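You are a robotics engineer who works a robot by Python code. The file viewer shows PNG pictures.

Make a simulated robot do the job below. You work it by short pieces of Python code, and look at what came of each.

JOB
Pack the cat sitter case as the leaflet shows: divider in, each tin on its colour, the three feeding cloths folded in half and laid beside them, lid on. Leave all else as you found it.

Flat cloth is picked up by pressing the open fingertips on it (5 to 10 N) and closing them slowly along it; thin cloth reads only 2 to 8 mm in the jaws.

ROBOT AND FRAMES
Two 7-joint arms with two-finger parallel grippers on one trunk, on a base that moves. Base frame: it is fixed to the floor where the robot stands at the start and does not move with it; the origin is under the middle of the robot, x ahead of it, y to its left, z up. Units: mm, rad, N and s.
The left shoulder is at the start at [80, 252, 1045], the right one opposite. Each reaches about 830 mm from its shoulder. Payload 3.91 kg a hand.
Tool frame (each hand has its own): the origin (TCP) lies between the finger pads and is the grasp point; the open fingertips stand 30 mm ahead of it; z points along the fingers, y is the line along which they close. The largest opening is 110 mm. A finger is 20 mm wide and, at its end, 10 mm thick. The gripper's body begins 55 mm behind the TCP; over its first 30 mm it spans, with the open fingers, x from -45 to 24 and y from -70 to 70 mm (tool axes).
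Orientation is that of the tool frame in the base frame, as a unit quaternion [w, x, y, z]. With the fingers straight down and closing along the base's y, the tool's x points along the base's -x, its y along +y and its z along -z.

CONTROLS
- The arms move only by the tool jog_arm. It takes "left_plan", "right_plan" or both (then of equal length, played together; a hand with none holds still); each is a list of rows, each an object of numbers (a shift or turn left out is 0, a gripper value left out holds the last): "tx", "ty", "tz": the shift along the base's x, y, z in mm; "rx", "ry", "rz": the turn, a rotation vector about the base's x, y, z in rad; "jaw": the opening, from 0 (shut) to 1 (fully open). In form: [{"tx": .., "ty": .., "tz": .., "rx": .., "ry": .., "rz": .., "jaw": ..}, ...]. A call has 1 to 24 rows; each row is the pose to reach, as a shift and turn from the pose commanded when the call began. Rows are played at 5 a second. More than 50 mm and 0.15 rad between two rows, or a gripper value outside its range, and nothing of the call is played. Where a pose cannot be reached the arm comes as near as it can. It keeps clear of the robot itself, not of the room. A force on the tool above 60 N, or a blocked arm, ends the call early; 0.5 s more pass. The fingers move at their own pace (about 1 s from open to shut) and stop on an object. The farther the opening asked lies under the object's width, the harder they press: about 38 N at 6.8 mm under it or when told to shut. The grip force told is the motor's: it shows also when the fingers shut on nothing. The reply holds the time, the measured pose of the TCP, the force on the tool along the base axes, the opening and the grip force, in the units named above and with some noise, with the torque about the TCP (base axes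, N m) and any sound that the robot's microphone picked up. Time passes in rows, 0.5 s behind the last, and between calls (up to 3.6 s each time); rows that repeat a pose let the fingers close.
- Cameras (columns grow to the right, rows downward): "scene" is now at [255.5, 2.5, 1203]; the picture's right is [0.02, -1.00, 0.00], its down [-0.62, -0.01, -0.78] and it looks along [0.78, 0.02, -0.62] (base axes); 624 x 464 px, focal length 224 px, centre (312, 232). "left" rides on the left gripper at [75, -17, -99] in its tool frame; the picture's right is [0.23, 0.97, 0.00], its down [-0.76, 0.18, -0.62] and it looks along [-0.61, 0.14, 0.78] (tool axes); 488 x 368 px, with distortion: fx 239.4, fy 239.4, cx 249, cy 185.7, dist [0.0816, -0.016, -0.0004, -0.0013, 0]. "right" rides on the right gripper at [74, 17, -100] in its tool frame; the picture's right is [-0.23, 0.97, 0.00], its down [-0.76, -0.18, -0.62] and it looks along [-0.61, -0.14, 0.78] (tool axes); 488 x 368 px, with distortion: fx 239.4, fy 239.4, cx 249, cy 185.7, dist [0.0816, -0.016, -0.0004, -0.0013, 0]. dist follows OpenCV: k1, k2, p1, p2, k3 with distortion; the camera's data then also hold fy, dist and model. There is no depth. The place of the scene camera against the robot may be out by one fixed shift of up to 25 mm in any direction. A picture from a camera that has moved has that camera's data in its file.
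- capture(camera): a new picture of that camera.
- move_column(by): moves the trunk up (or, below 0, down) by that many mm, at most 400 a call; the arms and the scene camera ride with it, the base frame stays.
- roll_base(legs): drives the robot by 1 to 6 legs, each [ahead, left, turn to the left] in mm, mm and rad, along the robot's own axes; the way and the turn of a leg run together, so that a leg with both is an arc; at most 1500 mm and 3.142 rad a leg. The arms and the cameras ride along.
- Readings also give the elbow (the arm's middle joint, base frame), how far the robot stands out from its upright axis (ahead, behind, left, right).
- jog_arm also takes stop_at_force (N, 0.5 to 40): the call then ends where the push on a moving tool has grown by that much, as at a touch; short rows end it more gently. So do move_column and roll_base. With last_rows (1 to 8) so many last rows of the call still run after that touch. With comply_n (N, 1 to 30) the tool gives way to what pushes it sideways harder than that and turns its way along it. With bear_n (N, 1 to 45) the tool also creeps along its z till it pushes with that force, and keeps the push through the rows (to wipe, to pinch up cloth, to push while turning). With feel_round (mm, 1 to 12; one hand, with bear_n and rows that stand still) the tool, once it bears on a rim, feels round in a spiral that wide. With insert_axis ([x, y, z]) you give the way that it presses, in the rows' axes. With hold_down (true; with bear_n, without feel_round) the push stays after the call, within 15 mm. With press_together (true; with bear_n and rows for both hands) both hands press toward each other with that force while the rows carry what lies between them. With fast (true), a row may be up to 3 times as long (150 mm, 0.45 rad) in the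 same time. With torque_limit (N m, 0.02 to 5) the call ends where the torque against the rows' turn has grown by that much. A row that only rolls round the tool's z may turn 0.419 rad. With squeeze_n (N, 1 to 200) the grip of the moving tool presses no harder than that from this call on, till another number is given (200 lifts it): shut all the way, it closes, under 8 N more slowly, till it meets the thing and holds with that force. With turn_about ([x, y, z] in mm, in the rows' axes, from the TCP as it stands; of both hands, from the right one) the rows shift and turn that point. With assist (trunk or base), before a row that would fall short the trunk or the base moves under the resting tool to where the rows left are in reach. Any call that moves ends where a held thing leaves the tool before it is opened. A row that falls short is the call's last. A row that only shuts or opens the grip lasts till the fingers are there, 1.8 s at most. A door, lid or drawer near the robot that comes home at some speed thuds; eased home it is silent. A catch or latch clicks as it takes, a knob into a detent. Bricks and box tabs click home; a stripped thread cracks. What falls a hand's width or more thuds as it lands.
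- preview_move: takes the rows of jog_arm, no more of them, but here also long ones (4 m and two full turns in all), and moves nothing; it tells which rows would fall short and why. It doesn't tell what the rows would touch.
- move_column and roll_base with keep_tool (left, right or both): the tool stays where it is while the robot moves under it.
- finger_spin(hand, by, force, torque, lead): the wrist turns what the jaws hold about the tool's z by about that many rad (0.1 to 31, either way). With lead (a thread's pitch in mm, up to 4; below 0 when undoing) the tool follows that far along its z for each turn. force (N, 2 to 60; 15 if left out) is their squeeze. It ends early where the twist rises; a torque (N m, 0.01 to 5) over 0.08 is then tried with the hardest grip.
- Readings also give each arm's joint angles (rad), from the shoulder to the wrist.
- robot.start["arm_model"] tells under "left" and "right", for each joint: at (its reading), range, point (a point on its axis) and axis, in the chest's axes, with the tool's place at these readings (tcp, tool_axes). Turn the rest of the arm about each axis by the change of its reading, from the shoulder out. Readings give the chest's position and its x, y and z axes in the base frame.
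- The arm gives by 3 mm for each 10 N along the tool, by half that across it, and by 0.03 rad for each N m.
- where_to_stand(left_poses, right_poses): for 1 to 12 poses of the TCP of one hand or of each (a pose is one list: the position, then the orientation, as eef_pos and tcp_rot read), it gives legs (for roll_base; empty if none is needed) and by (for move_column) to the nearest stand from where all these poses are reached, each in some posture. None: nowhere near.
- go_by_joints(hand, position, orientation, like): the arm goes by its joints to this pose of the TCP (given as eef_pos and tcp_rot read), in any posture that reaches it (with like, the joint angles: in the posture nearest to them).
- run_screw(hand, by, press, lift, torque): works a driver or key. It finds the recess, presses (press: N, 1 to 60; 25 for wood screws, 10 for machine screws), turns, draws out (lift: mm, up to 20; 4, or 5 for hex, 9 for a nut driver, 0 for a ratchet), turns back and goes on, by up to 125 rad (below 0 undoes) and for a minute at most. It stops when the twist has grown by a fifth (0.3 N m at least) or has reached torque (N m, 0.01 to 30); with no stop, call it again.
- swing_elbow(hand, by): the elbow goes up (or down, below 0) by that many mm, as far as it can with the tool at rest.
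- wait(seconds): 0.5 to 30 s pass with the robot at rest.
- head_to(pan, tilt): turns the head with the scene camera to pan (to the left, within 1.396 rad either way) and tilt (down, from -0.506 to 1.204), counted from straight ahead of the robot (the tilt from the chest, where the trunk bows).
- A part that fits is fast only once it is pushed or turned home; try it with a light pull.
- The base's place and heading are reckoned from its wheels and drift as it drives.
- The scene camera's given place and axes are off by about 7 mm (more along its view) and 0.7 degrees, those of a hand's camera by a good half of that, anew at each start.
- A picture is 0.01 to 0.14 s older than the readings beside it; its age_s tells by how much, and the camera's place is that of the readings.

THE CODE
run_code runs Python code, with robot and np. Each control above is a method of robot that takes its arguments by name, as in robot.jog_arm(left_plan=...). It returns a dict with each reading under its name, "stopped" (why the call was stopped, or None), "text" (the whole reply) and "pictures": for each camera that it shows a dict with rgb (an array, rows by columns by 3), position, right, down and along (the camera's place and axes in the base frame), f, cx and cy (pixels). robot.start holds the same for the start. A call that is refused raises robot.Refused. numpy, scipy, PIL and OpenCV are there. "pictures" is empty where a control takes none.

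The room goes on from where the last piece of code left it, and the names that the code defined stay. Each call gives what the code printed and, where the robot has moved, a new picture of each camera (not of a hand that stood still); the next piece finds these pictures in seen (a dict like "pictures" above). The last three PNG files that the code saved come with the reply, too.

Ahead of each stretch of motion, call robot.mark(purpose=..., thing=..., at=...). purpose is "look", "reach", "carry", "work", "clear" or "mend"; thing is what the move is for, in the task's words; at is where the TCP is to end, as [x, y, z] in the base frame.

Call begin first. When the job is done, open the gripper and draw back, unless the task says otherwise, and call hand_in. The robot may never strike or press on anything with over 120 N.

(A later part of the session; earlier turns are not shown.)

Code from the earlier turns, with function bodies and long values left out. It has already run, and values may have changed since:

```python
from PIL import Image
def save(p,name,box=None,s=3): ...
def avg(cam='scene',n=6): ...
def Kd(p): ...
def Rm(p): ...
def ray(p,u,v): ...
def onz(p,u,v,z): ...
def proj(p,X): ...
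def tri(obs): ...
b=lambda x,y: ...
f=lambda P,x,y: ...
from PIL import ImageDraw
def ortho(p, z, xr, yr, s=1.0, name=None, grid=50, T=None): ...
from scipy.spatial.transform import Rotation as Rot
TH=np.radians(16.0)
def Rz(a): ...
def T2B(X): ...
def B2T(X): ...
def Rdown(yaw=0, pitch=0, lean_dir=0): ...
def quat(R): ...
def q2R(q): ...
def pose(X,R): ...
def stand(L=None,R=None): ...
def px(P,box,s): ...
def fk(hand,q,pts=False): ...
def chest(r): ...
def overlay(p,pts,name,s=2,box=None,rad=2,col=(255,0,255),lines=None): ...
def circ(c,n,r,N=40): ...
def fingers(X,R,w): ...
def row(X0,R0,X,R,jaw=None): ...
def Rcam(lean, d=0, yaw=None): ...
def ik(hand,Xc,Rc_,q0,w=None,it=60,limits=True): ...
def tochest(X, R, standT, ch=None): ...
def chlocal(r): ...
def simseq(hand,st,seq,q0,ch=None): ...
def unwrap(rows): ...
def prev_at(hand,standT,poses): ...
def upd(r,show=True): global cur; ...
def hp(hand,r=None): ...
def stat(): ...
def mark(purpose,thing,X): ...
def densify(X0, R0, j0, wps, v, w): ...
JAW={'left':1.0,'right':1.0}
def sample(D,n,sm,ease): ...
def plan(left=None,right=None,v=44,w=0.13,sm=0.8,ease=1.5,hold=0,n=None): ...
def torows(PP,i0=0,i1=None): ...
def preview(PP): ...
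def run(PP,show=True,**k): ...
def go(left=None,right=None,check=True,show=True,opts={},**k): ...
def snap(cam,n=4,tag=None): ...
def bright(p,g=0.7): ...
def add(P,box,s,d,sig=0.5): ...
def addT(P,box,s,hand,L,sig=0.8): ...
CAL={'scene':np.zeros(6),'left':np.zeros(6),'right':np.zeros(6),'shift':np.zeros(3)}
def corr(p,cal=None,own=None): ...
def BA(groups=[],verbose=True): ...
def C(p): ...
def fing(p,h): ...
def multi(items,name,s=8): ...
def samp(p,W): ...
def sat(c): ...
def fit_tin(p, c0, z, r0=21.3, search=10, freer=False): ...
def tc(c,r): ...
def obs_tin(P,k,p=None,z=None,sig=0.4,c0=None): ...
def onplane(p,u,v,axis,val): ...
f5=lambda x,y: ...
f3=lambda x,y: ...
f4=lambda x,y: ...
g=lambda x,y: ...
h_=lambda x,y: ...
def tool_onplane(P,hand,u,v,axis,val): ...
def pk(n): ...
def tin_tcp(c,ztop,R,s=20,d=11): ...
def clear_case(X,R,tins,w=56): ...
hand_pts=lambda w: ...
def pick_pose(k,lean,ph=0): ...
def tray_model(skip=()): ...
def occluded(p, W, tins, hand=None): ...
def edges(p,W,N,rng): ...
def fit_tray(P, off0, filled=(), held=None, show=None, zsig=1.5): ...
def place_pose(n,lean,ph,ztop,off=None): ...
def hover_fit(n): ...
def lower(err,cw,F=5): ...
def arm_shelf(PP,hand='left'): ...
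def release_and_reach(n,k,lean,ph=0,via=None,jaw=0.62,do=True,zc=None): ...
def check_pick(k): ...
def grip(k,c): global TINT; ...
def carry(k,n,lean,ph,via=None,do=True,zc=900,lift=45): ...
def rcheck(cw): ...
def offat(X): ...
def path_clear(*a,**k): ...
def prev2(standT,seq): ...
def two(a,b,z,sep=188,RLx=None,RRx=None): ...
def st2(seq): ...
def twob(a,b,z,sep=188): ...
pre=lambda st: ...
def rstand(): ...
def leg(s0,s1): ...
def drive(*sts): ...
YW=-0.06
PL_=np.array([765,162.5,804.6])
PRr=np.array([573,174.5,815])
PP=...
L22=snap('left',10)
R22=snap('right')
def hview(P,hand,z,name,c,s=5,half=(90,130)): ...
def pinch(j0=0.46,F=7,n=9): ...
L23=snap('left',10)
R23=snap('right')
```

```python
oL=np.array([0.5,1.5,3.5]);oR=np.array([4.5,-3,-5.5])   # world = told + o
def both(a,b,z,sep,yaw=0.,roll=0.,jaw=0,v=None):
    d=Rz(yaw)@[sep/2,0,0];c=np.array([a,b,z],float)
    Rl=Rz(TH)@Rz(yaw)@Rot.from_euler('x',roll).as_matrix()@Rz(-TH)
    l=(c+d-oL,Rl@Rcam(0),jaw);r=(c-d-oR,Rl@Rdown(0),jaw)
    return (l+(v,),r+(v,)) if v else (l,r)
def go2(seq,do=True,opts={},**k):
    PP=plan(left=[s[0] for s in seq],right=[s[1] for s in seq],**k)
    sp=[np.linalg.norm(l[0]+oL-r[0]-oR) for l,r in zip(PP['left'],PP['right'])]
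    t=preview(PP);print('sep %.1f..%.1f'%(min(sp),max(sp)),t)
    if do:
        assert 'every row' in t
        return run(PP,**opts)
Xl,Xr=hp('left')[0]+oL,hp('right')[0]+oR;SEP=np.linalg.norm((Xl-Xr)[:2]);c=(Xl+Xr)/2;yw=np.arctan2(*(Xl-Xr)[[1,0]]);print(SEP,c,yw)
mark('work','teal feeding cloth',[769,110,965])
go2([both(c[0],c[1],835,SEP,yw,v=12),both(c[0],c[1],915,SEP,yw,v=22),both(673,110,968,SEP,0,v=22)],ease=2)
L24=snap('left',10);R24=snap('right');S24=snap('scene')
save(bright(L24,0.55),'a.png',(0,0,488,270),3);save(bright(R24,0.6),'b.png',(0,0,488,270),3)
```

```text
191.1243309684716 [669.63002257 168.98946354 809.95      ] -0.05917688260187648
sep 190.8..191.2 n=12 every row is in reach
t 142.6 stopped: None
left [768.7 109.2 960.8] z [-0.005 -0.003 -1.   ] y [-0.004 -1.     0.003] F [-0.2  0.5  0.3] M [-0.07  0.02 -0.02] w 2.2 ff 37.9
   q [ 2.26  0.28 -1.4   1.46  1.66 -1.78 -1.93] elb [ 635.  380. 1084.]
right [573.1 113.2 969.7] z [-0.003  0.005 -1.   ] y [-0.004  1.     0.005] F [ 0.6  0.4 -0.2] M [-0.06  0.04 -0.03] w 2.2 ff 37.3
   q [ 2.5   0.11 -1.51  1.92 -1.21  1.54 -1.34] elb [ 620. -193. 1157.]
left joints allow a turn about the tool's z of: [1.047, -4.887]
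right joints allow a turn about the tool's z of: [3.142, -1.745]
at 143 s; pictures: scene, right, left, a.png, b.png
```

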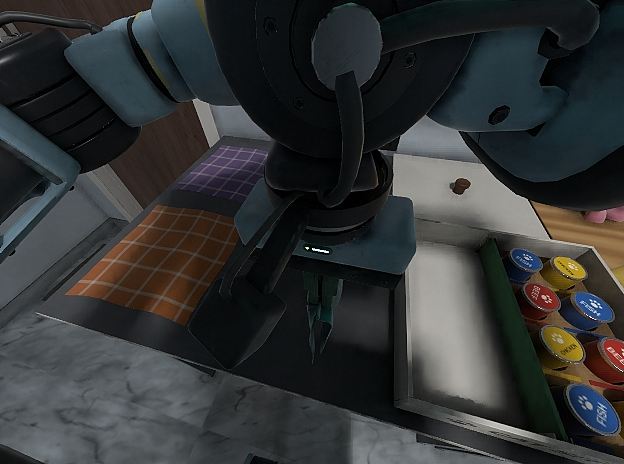

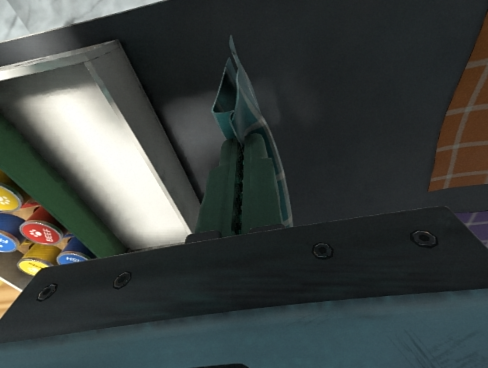

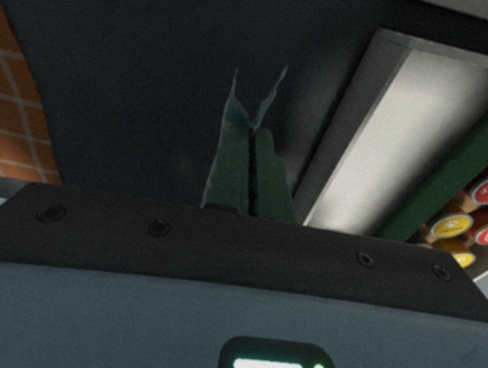

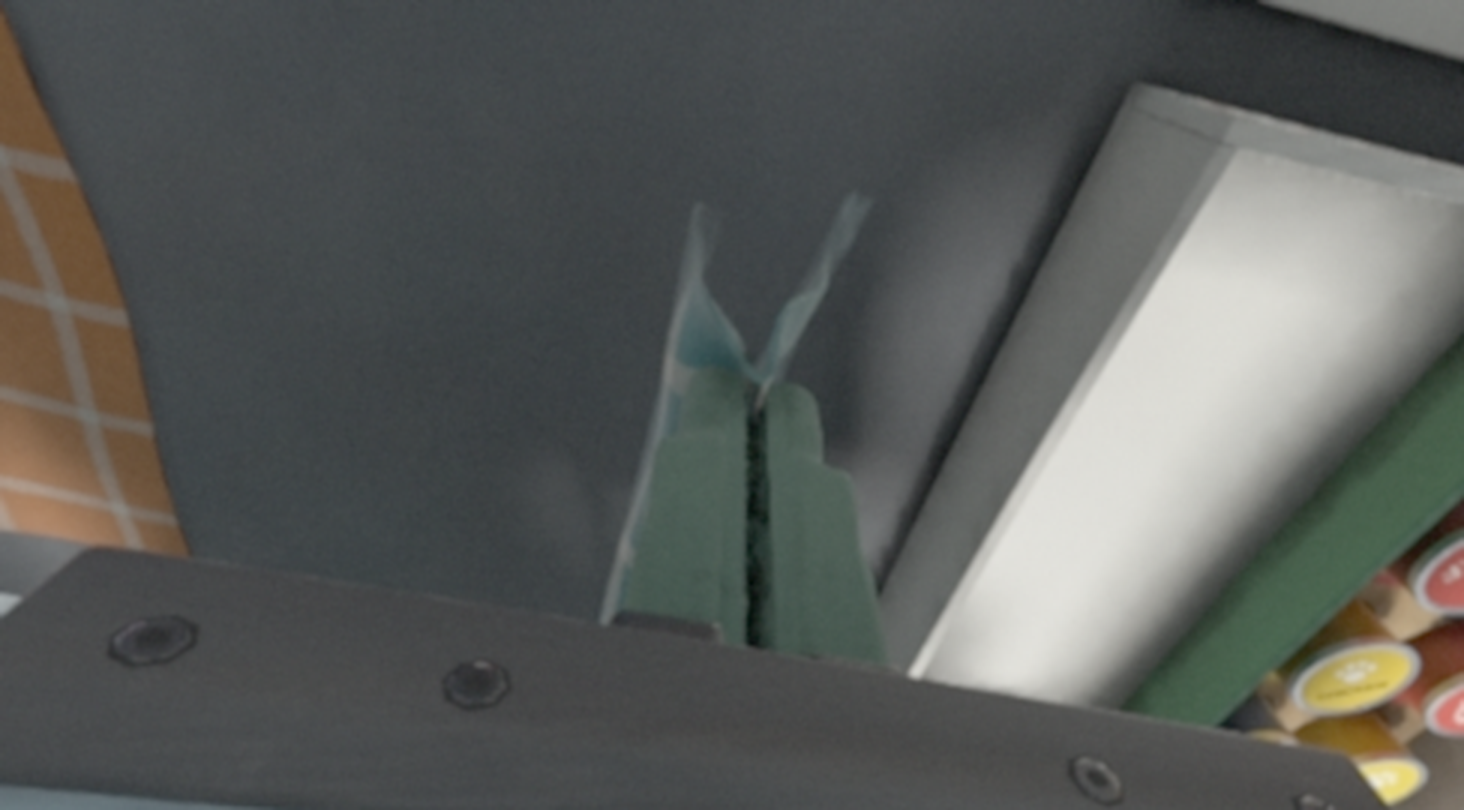

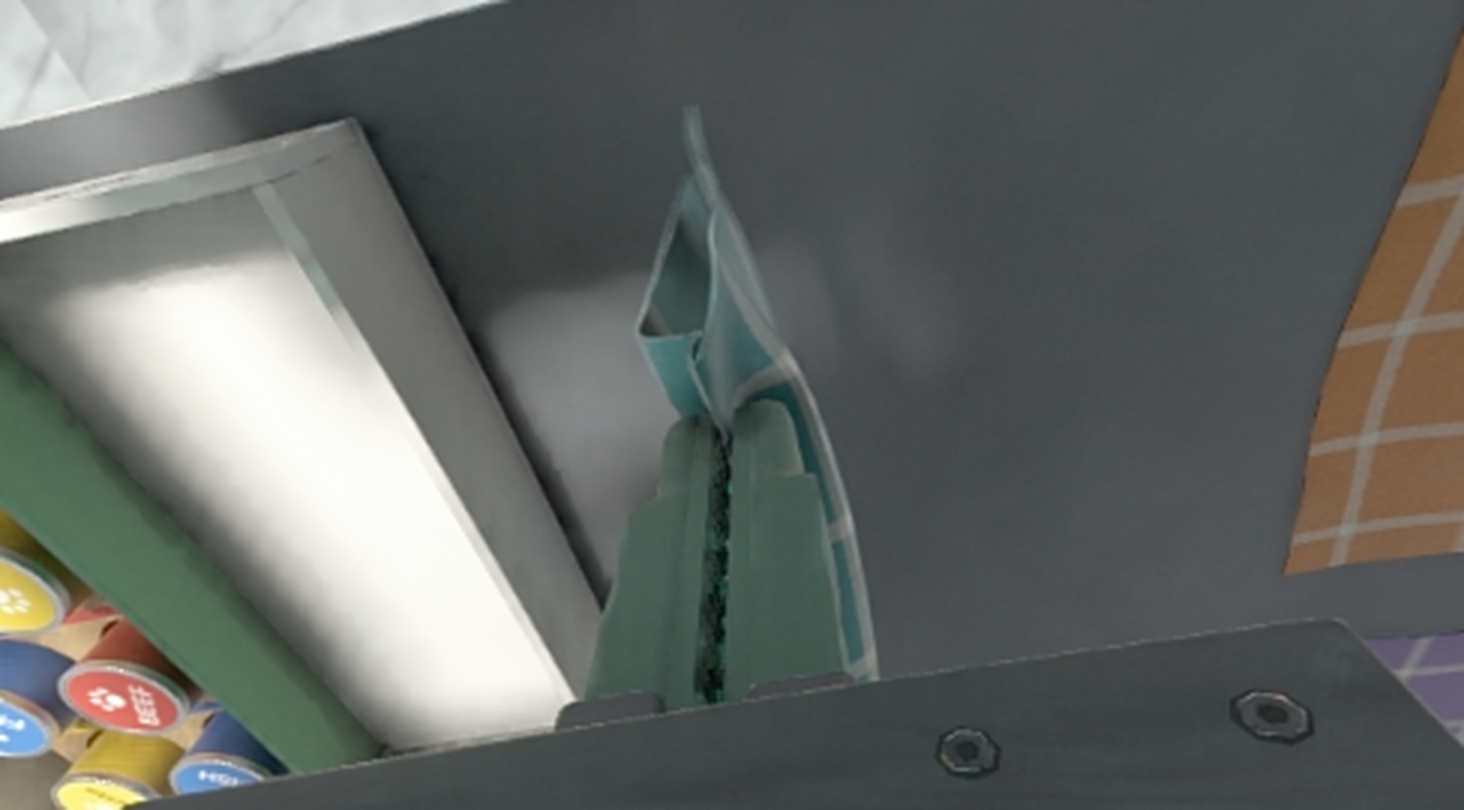

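```python
mark('carry','teal feeding cloth',[769,-38,977])
go2([both(673.5,112,981,SEP,0)],v=15,ease=1,opts=dict(show=False))
drive((231,-80,0))
L25=snap('left',10);R25=snap('right');S25=snap('scene')
ortho(bright(corr(L25)),840.5-oL[2],(640,900),(-200,60),3.5,'a.png',T=T2B,grid=10)
ortho(bright(corr(R25)),840.5-oR[2],(480,740),(-200,60),3.5,'b.png',T=T2B,grid=10)
save(bright(S25),'c.png',(160,200,480,464),4)
```

```text
sep 191.1..191.4 n=3 every row is in reach
t 146.4 stopped: None
left [767.1 -38.8 977.3] z [ 0.004 -0.001 -1.   ] y [ 0.01  -1.     0.001] F [0.  0.  0.6] M [-0.    0.02 -0.02] w 2.2 ff 38.1
   q [ 2.29  0.27 -1.38  1.45  1.67 -1.8  -1.93] elb [ 633.  229. 1092.]
right [572.3 -34.9 986.9] z [-0.003 -0.004 -1.   ] y [-0.008  1.    -0.004] F [ 0.5  0.3 -0.5] M [-0.03  0.05 -0.03] w 2.2 ff 37.4
   q [ 2.52  0.1  -1.48  1.89 -1.18  1.58 -1.35] elb [ 616. -339. 1165.]
stand [225.425 -84.197  -0.006]
at 147 s; pictures: scene, right, left, a.png, b.png, c.png
```

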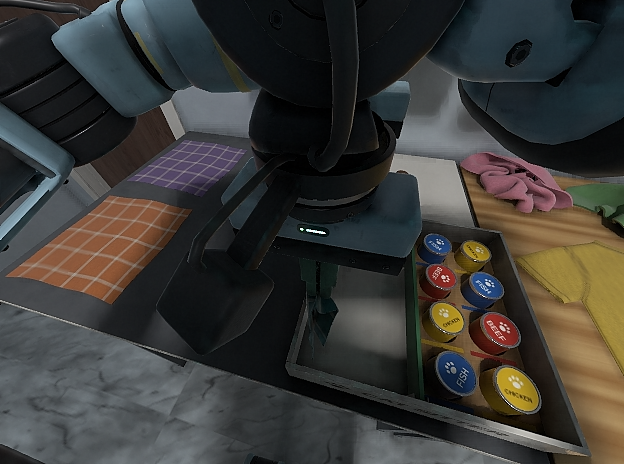

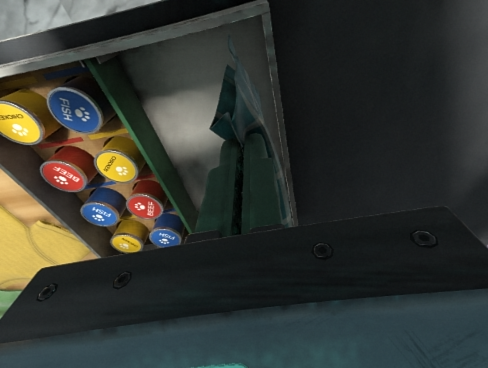

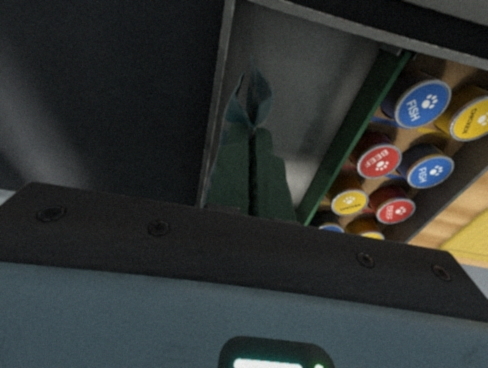

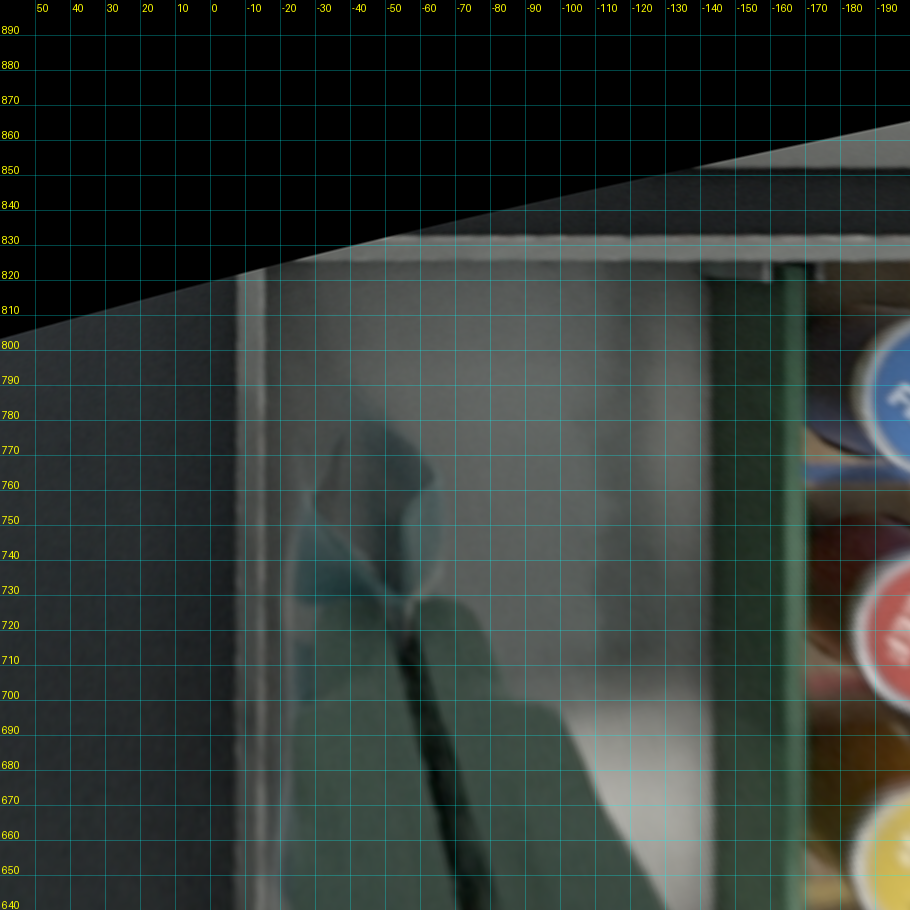

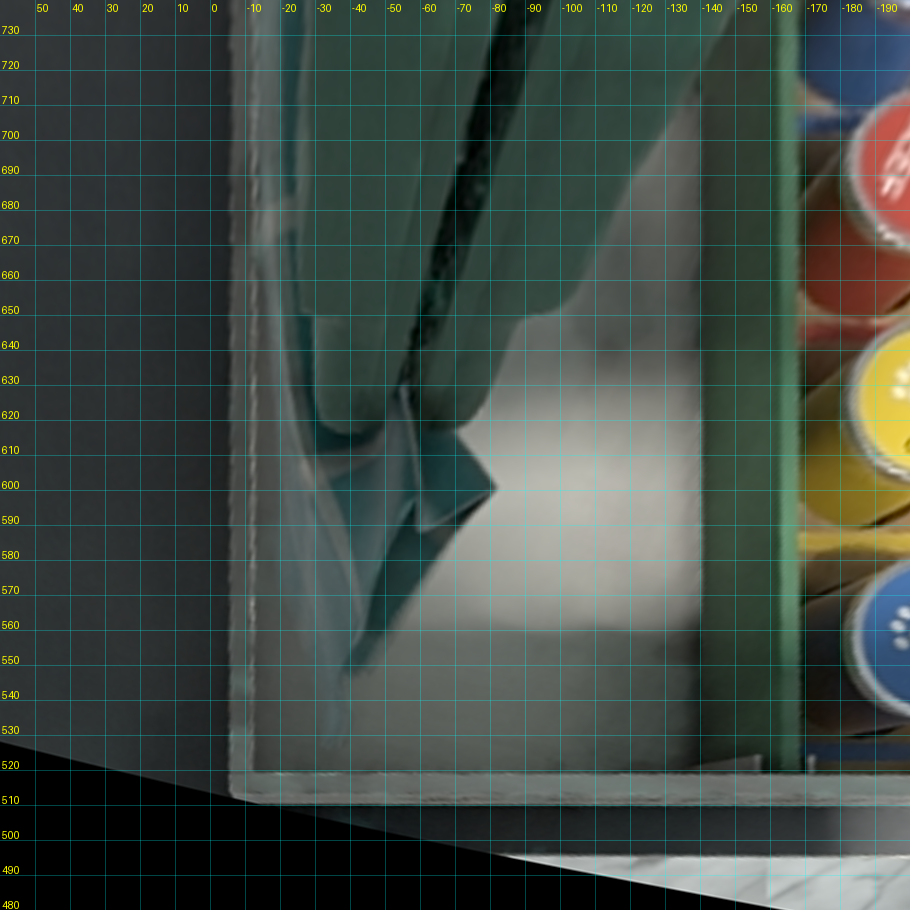

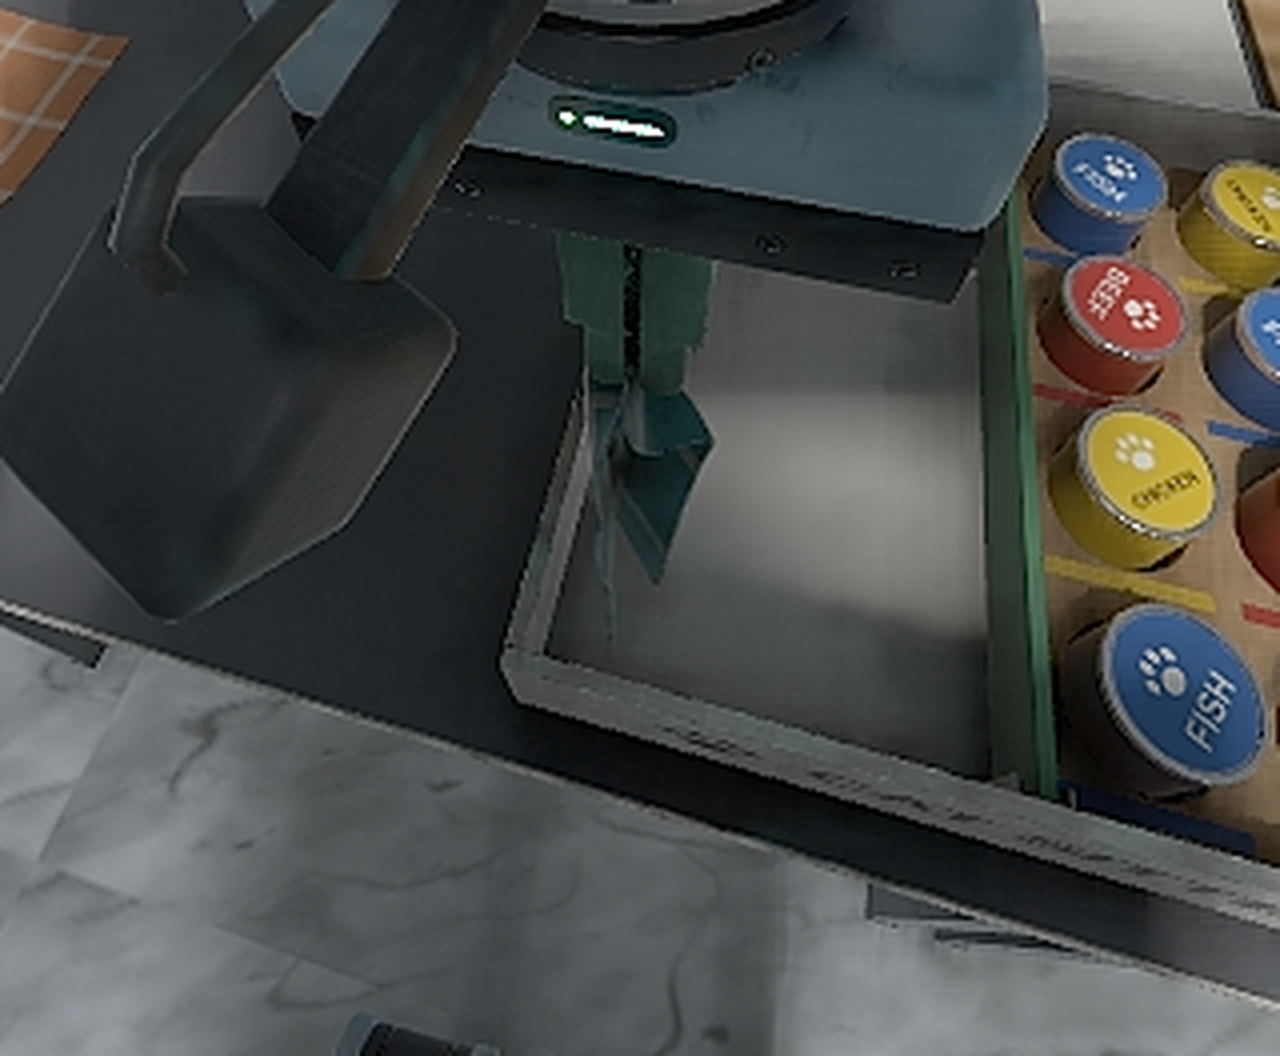

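```python
oL=np.array([-2,3,3.5]);oR=np.array([4.5,0.5,-5.5])
Xl,Xr=hp('left')[0]+oL,hp('right')[0]+oR;SEP=np.linalg.norm((Xl-Xr)[:2]);print(Xl,Xr,SEP)
def laypath(A,b0,zf,hend=8):
    pts=[(-2,122,22),(0,106,12),(-11,99,12),(-31,90,12),(-56,70,12),(-81,41,12),(-97,17,12),(-101,hend,10)]
    return [both(A,b0+db,zf+30+h,SEP,0,v=v) for db,h,v in pts]
mark('work','teal feeding cloth',[771,-135,818])
go2(laypath(675,-31,783.5),ease=1.5,sm=0.6)
L26=snap('left',10);R26=snap('right');S26=snap('scene')
save(bright(L26,0.55),'a.png',(0,0,488,270),3);save(bright(R26,0.6),'b.png',(0,0,488,270),3)
save(bright(S26),'c.png',(240,200,560,464),4)
```

```text
[765.13590211 -35.75251845 980.8       ] [576.84845698 -34.41308915 981.4       ] 188.29220925655537
sep 188.3..188.3 n=17 every row is in reach
t 151.0 stopped: None
left [ 770.2 -133.9  821.6] z [ 0.004  0.001 -1.   ] y [-0.005 -1.    -0.001] F [-3.1  3.5  9.1] M [ 0.05  0.17 -0.03] w 2.2 ff 37.9
   q [ 2.06  0.02 -1.53  1.25  1.47 -1.58 -1.92] elb [ 640.  145. 1013.]
right [ 575.9 -132.7  830.2] z [ 0.008 -0.001 -1.   ] y [-0.004  1.    -0.001] F [ 1.1 -0.7  7.4] M [-0.03 -0.05 -0.03] w 2.2 ff 37.9
   q [ 2.3   0.38 -1.78  2.22 -1.56  1.37 -1.31] elb [ 623. -431. 1081.]
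left joints allow a turn about the tool's z of: [1.047, -4.887]
right joints allow a turn about the tool's z of: [4.189, -1.571]
at 151 s; pictures: scene, right, left, a.png, b.png, c.png
```

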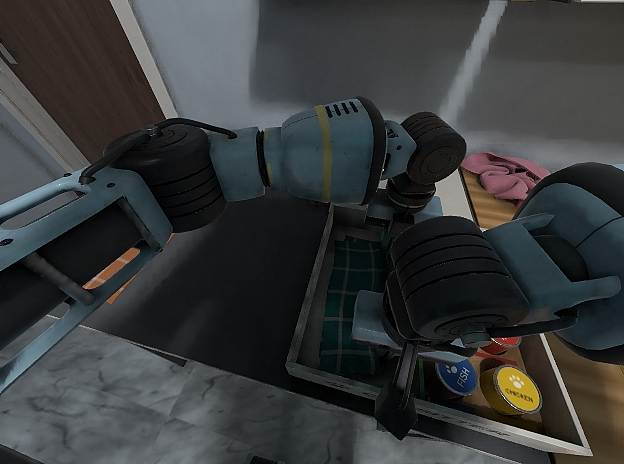

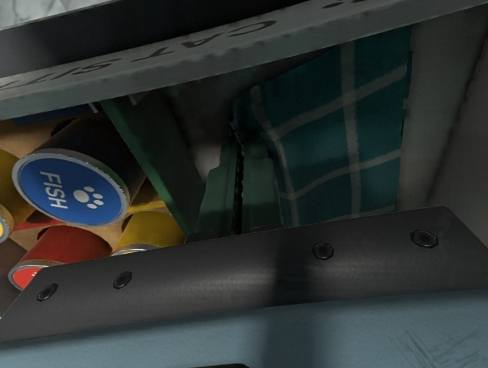

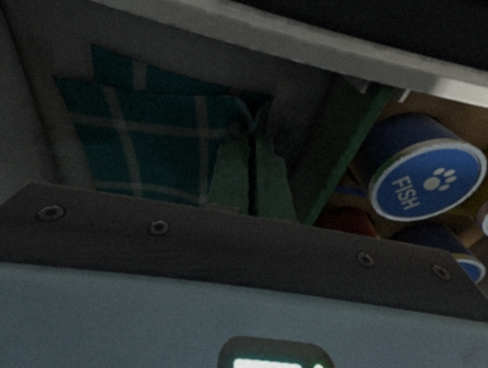

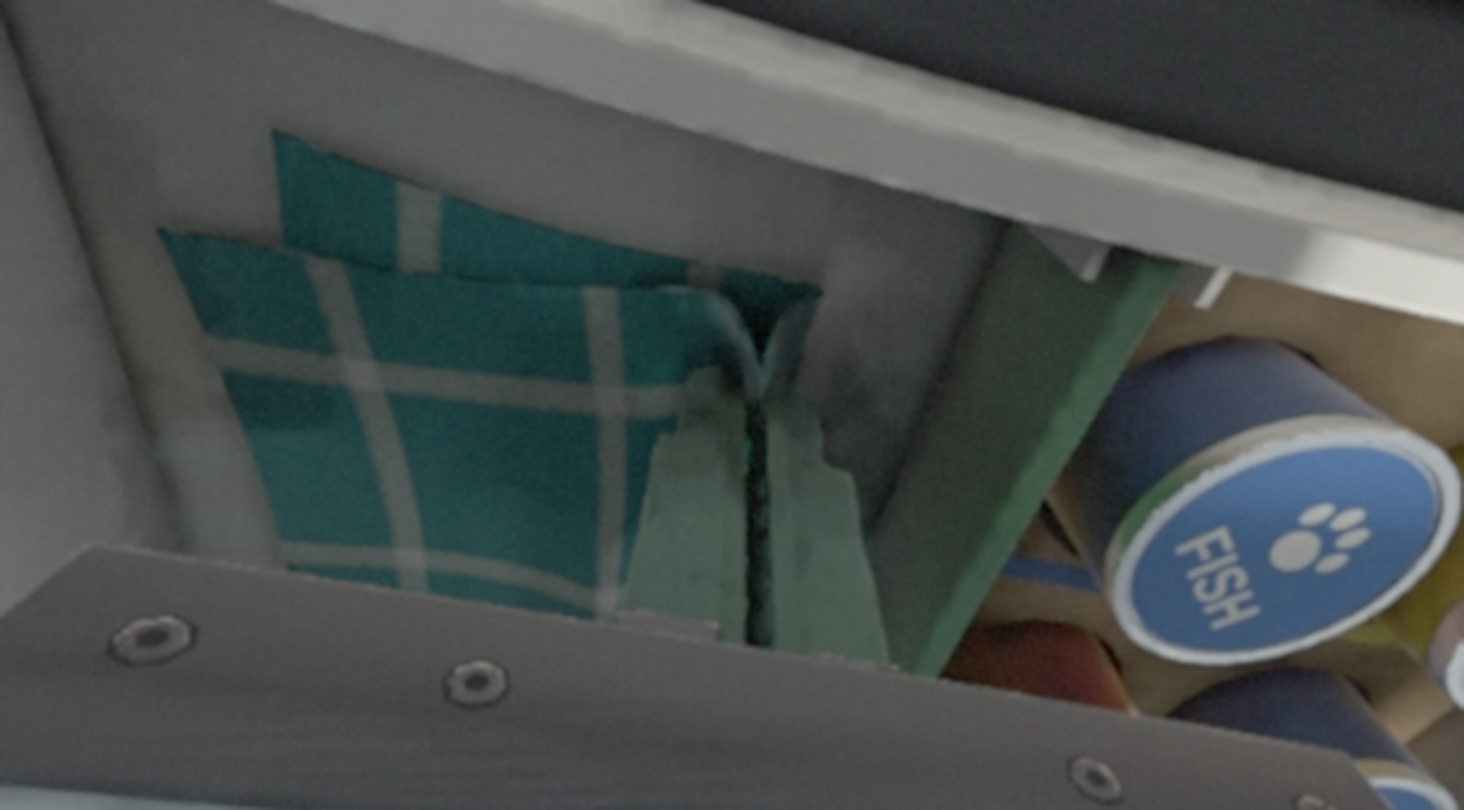

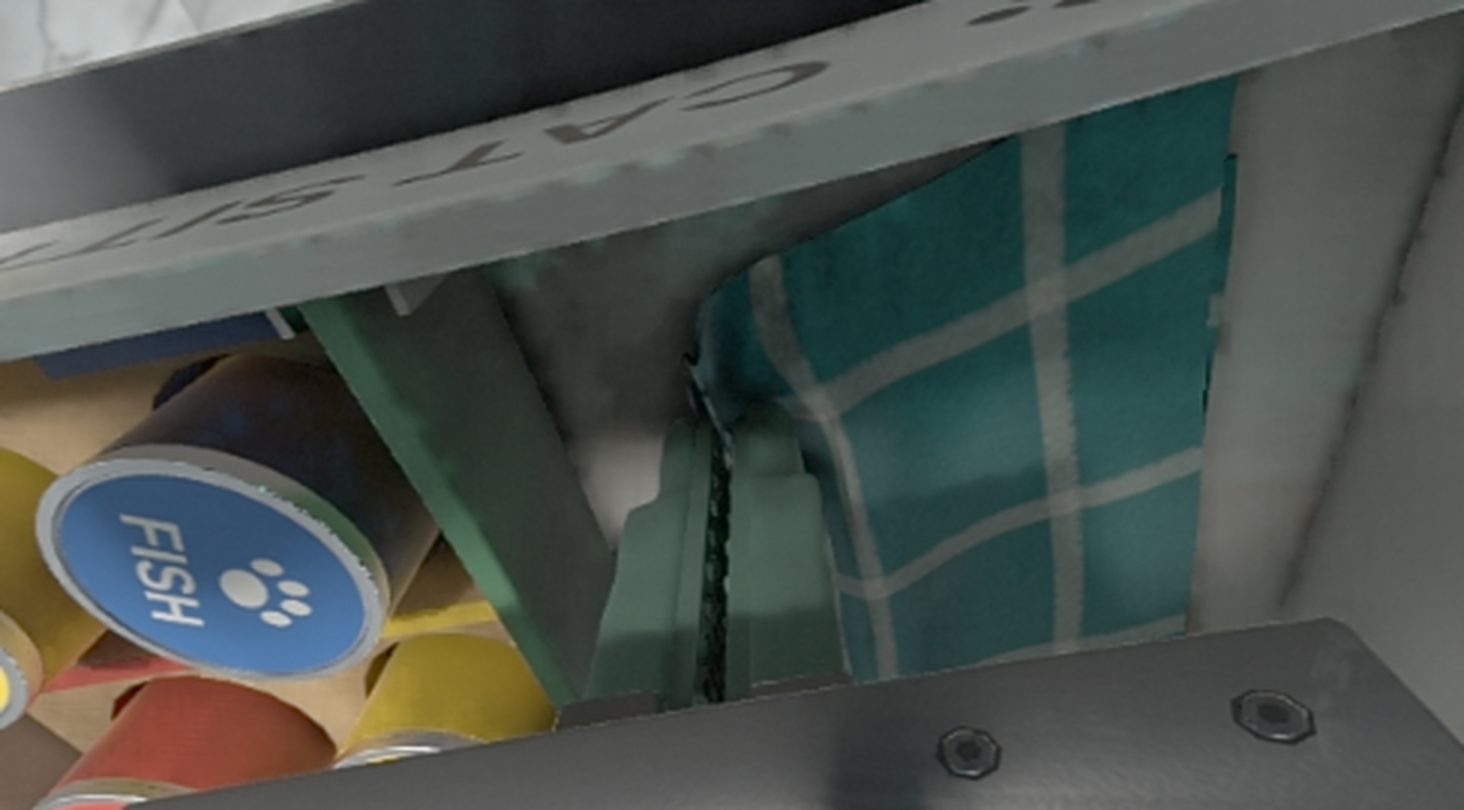

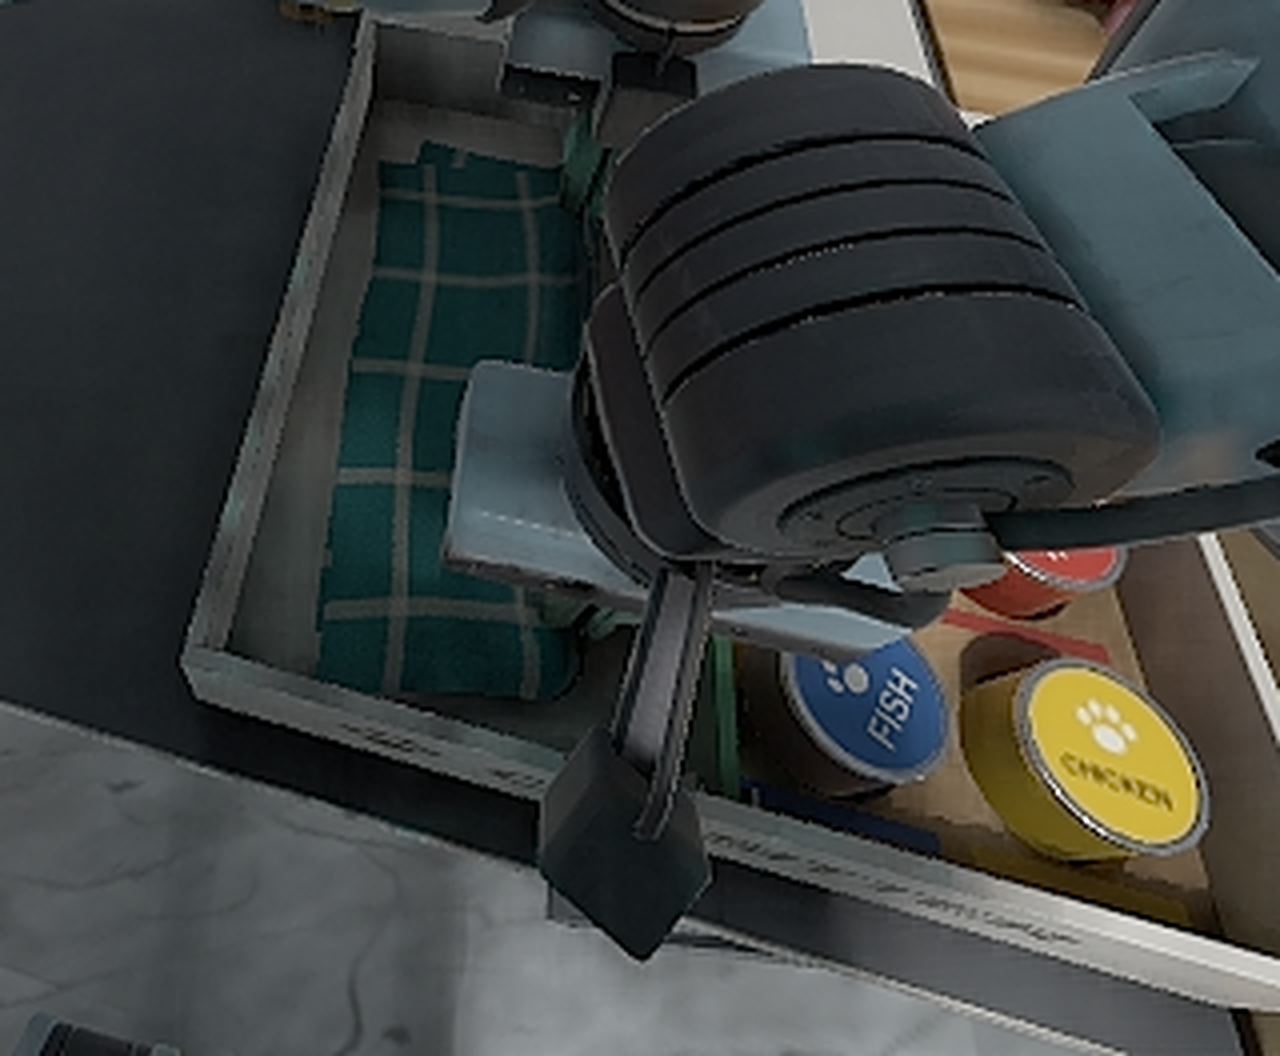

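```python
mark('clear','teal feeding cloth',[771,-145,900])
go2([both(674.5,-132,832,SEP,0,jaw=0.2,v=4),both(674.5,-133,835,SEP,0,jaw=0.2,v=1.5),both(674.5,-141,860,SEP,0,jaw=0.2,v=10),both(674.5,-143,880,SEP,0,jaw=0.25,v=20),both(674.5,-110,925,SEP,0,jaw=0.46,v=30)],ease=1,sm=0.4)
L27=snap('left',10);R27=snap('right');S27=snap('scene')
def caseview(P,z,name,own=None):
    p=corr(P,CAL,None if own is None else np.r_[T2B(own),0,0,0])
    return ortho(bright(p,0.55),z,(505,845),(-200,10),3,name,T=T2B,grid=20)
ims=[caseview(L27,788,None,oL),caseview(R27,788,None,oR)]
o=Image.new('RGB',(ims[0].width*2,ims[0].height));o.paste(ims[0],(0,0));o.paste(ims[1],(ims[0].width,0));o.save('a.png')
save(bright(S27),'c.png',(240,200,560,464),4)
```

```text
sep 188.0..188.3 n=11 every row is in reach
t 153.7 stopped: None
left [ 771.2 -114.3  918.1] z [ 0.001 -0.004 -1.   ] y [ 0.004 -1.     0.004] F [0.1 0.1 0.4] M [-0.02  0.02  0.  ] w 50.8 ff 0.0
   q [ 2.2   0.08 -1.44  1.3   1.58 -1.71 -1.91] elb [ 641.  163. 1063.]
right [ 576.2 -110.3  928.1] z [-0.008  0.001 -1.   ] y [0.005 1.    0.001] F [ 0.1  0.3 -0.2] M [-0.05  0.02  0.  ] w 50.8 ff 0.0
   q [ 2.45  0.33 -1.59  2.14 -1.29  1.48 -1.35] elb [ 616. -416. 1136.]
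left joints allow a turn about the tool's z of: [1.047, -4.887]
right joints allow a turn about the tool's z of: [4.538, -1.745]
at 154 s; pictures: scene, right, left, a.png, c.png
```

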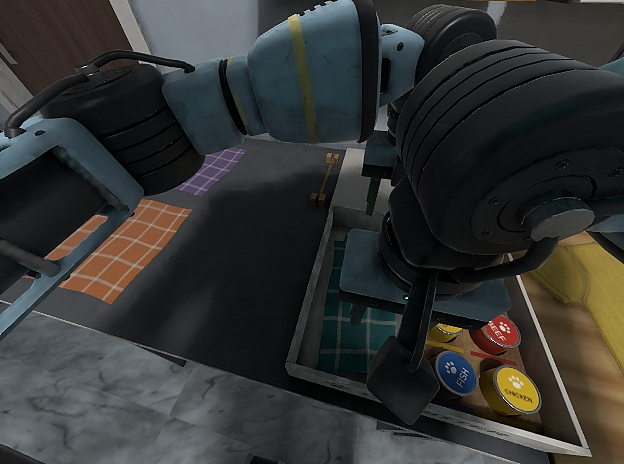

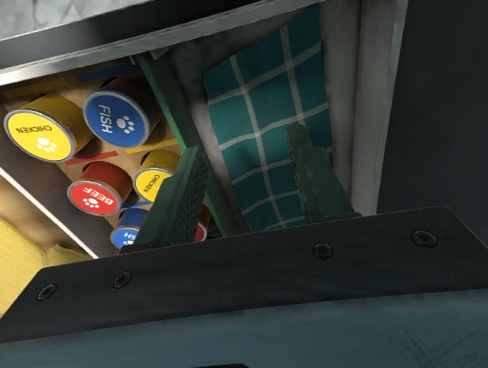

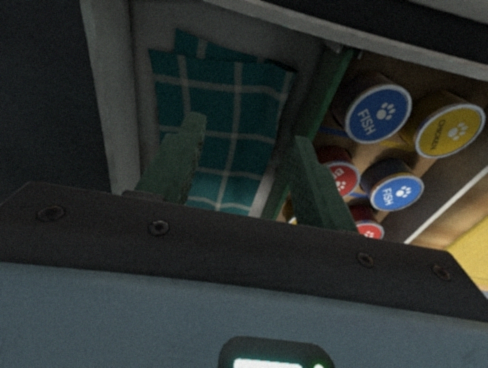

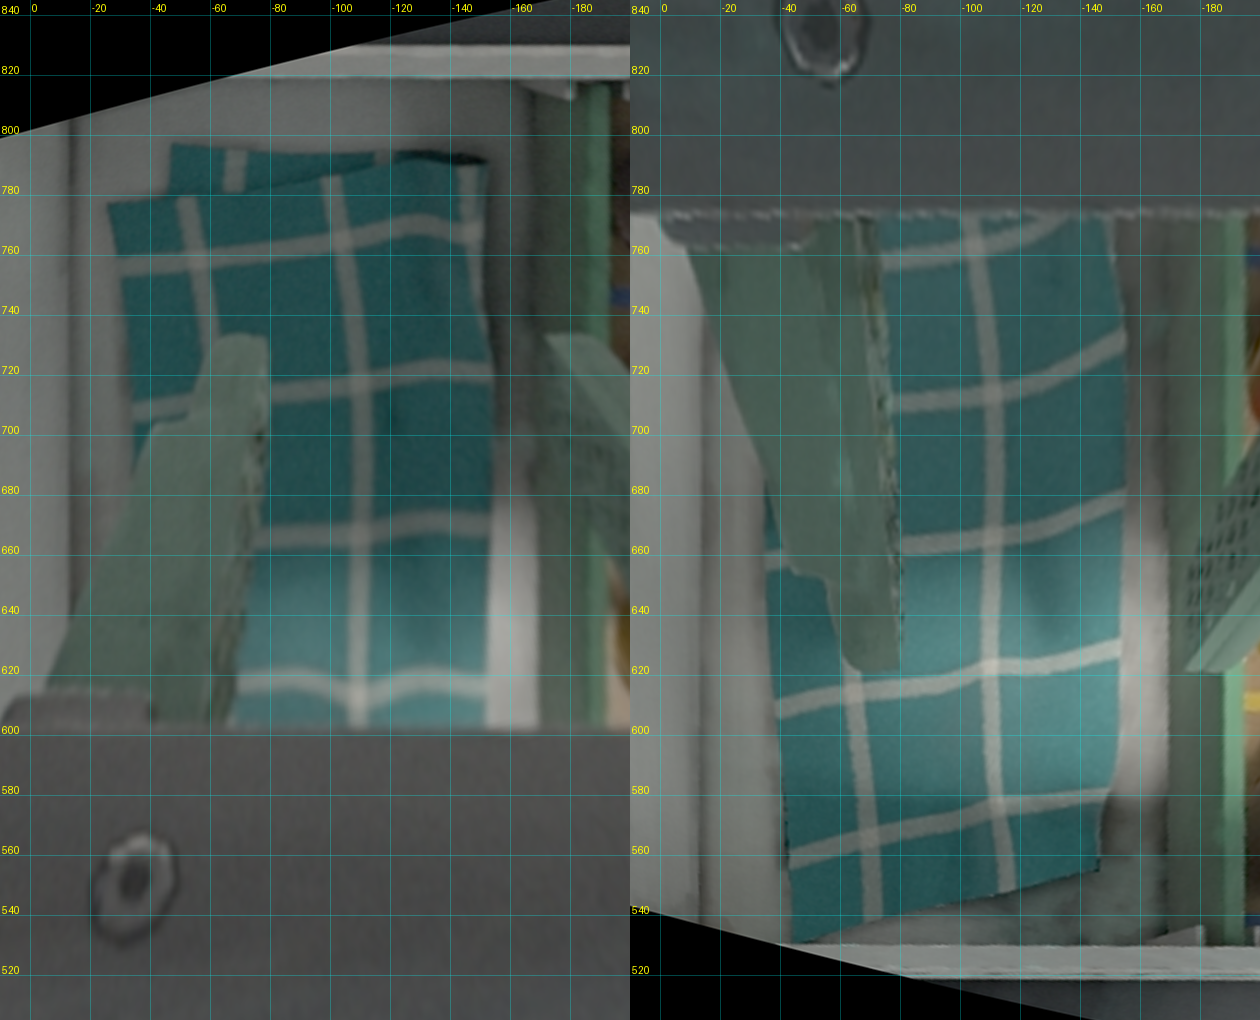

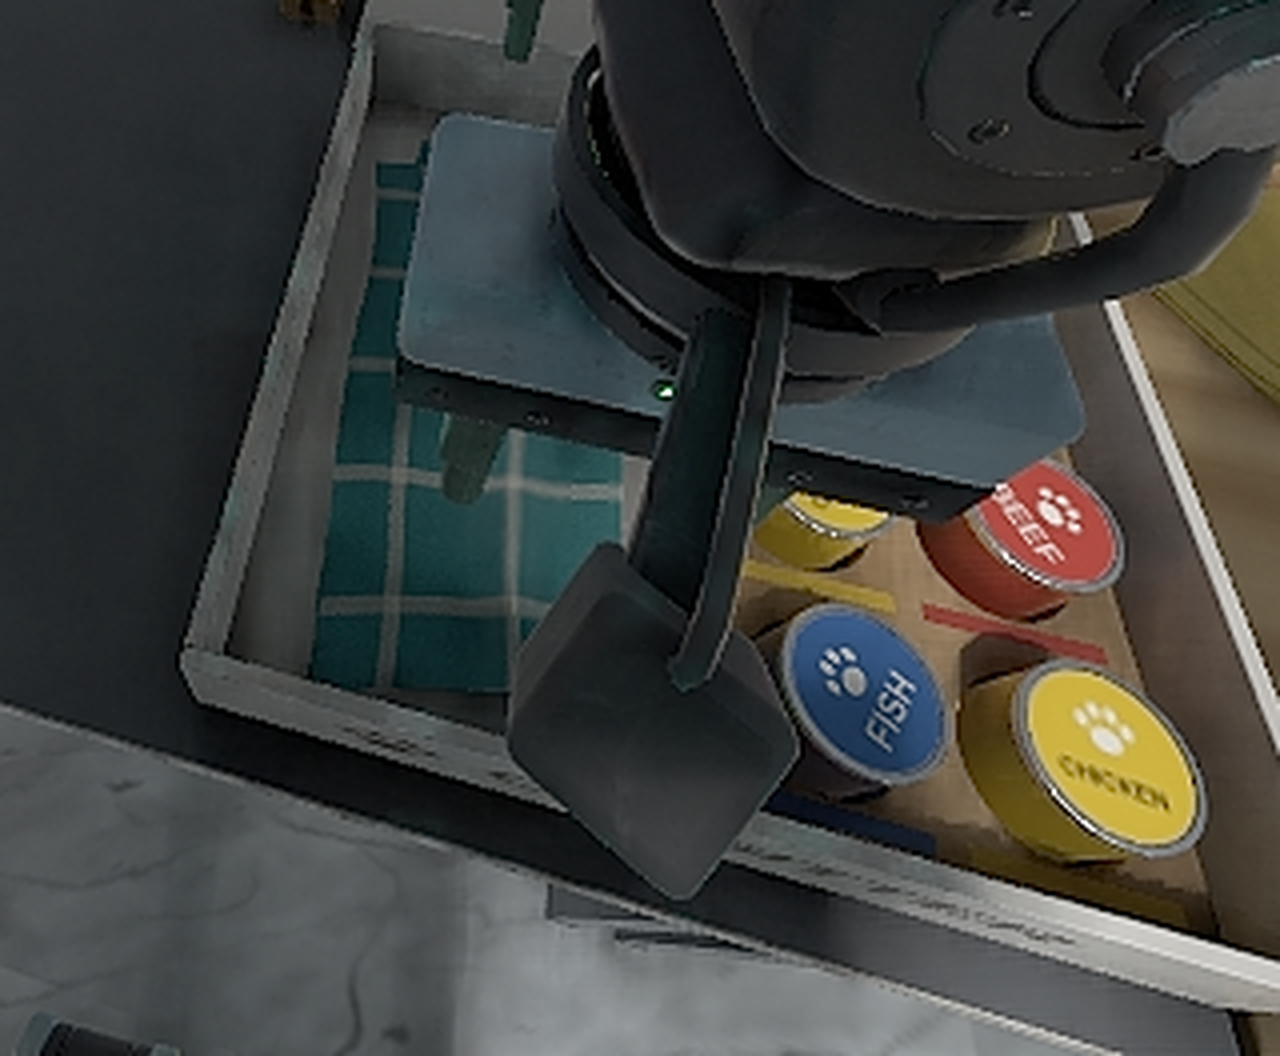

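```python
mark('reach','orange feeding cloth',[771,325,918])
drive((228,355,0))
S28=snap('scene');L28=snap('left',10);R28=snap('right')
ortho(bright(corr(S28)),779,(490,880),(250,640),2.5,'a.png',T=T2B,grid=20)
ortho(bright(corr(L28)),775.5,(490,880),(250,640),2.5,'b.png',T=T2B,grid=20)
ortho(bright(corr(R28)),784.5,(490,880),(250,640),2.5,'c.png',T=T2B,grid=20)
```

```text
t 157.8 stopped: None
left [776.3 330.5 918.4] z [-0.001 -0.006 -1.   ] y [ 0.008 -1.     0.006] F [0.1 0.5 0.5] M [-0.06  0.01  0.  ] w 50.8 ff 0.1
   q [ 2.2   0.08 -1.44  1.3   1.58 -1.71 -1.91] elb [ 645.  606. 1063.]
right [581.1 333.1 927.5] z [-0.006 -0.001 -1.   ] y [-0.002  1.    -0.001] F [ 0.1  0.4 -0.4] M [-0.05  0.03  0.  ] w 50.8 ff 0.1
   q [ 2.45  0.33 -1.59  2.14 -1.29  1.48 -1.35] elb [ 623.   26. 1136.]
stand [230.338 357.77    0.005]
at 158 s; pictures: scene, right, left, a.png, b.png, c.png
```

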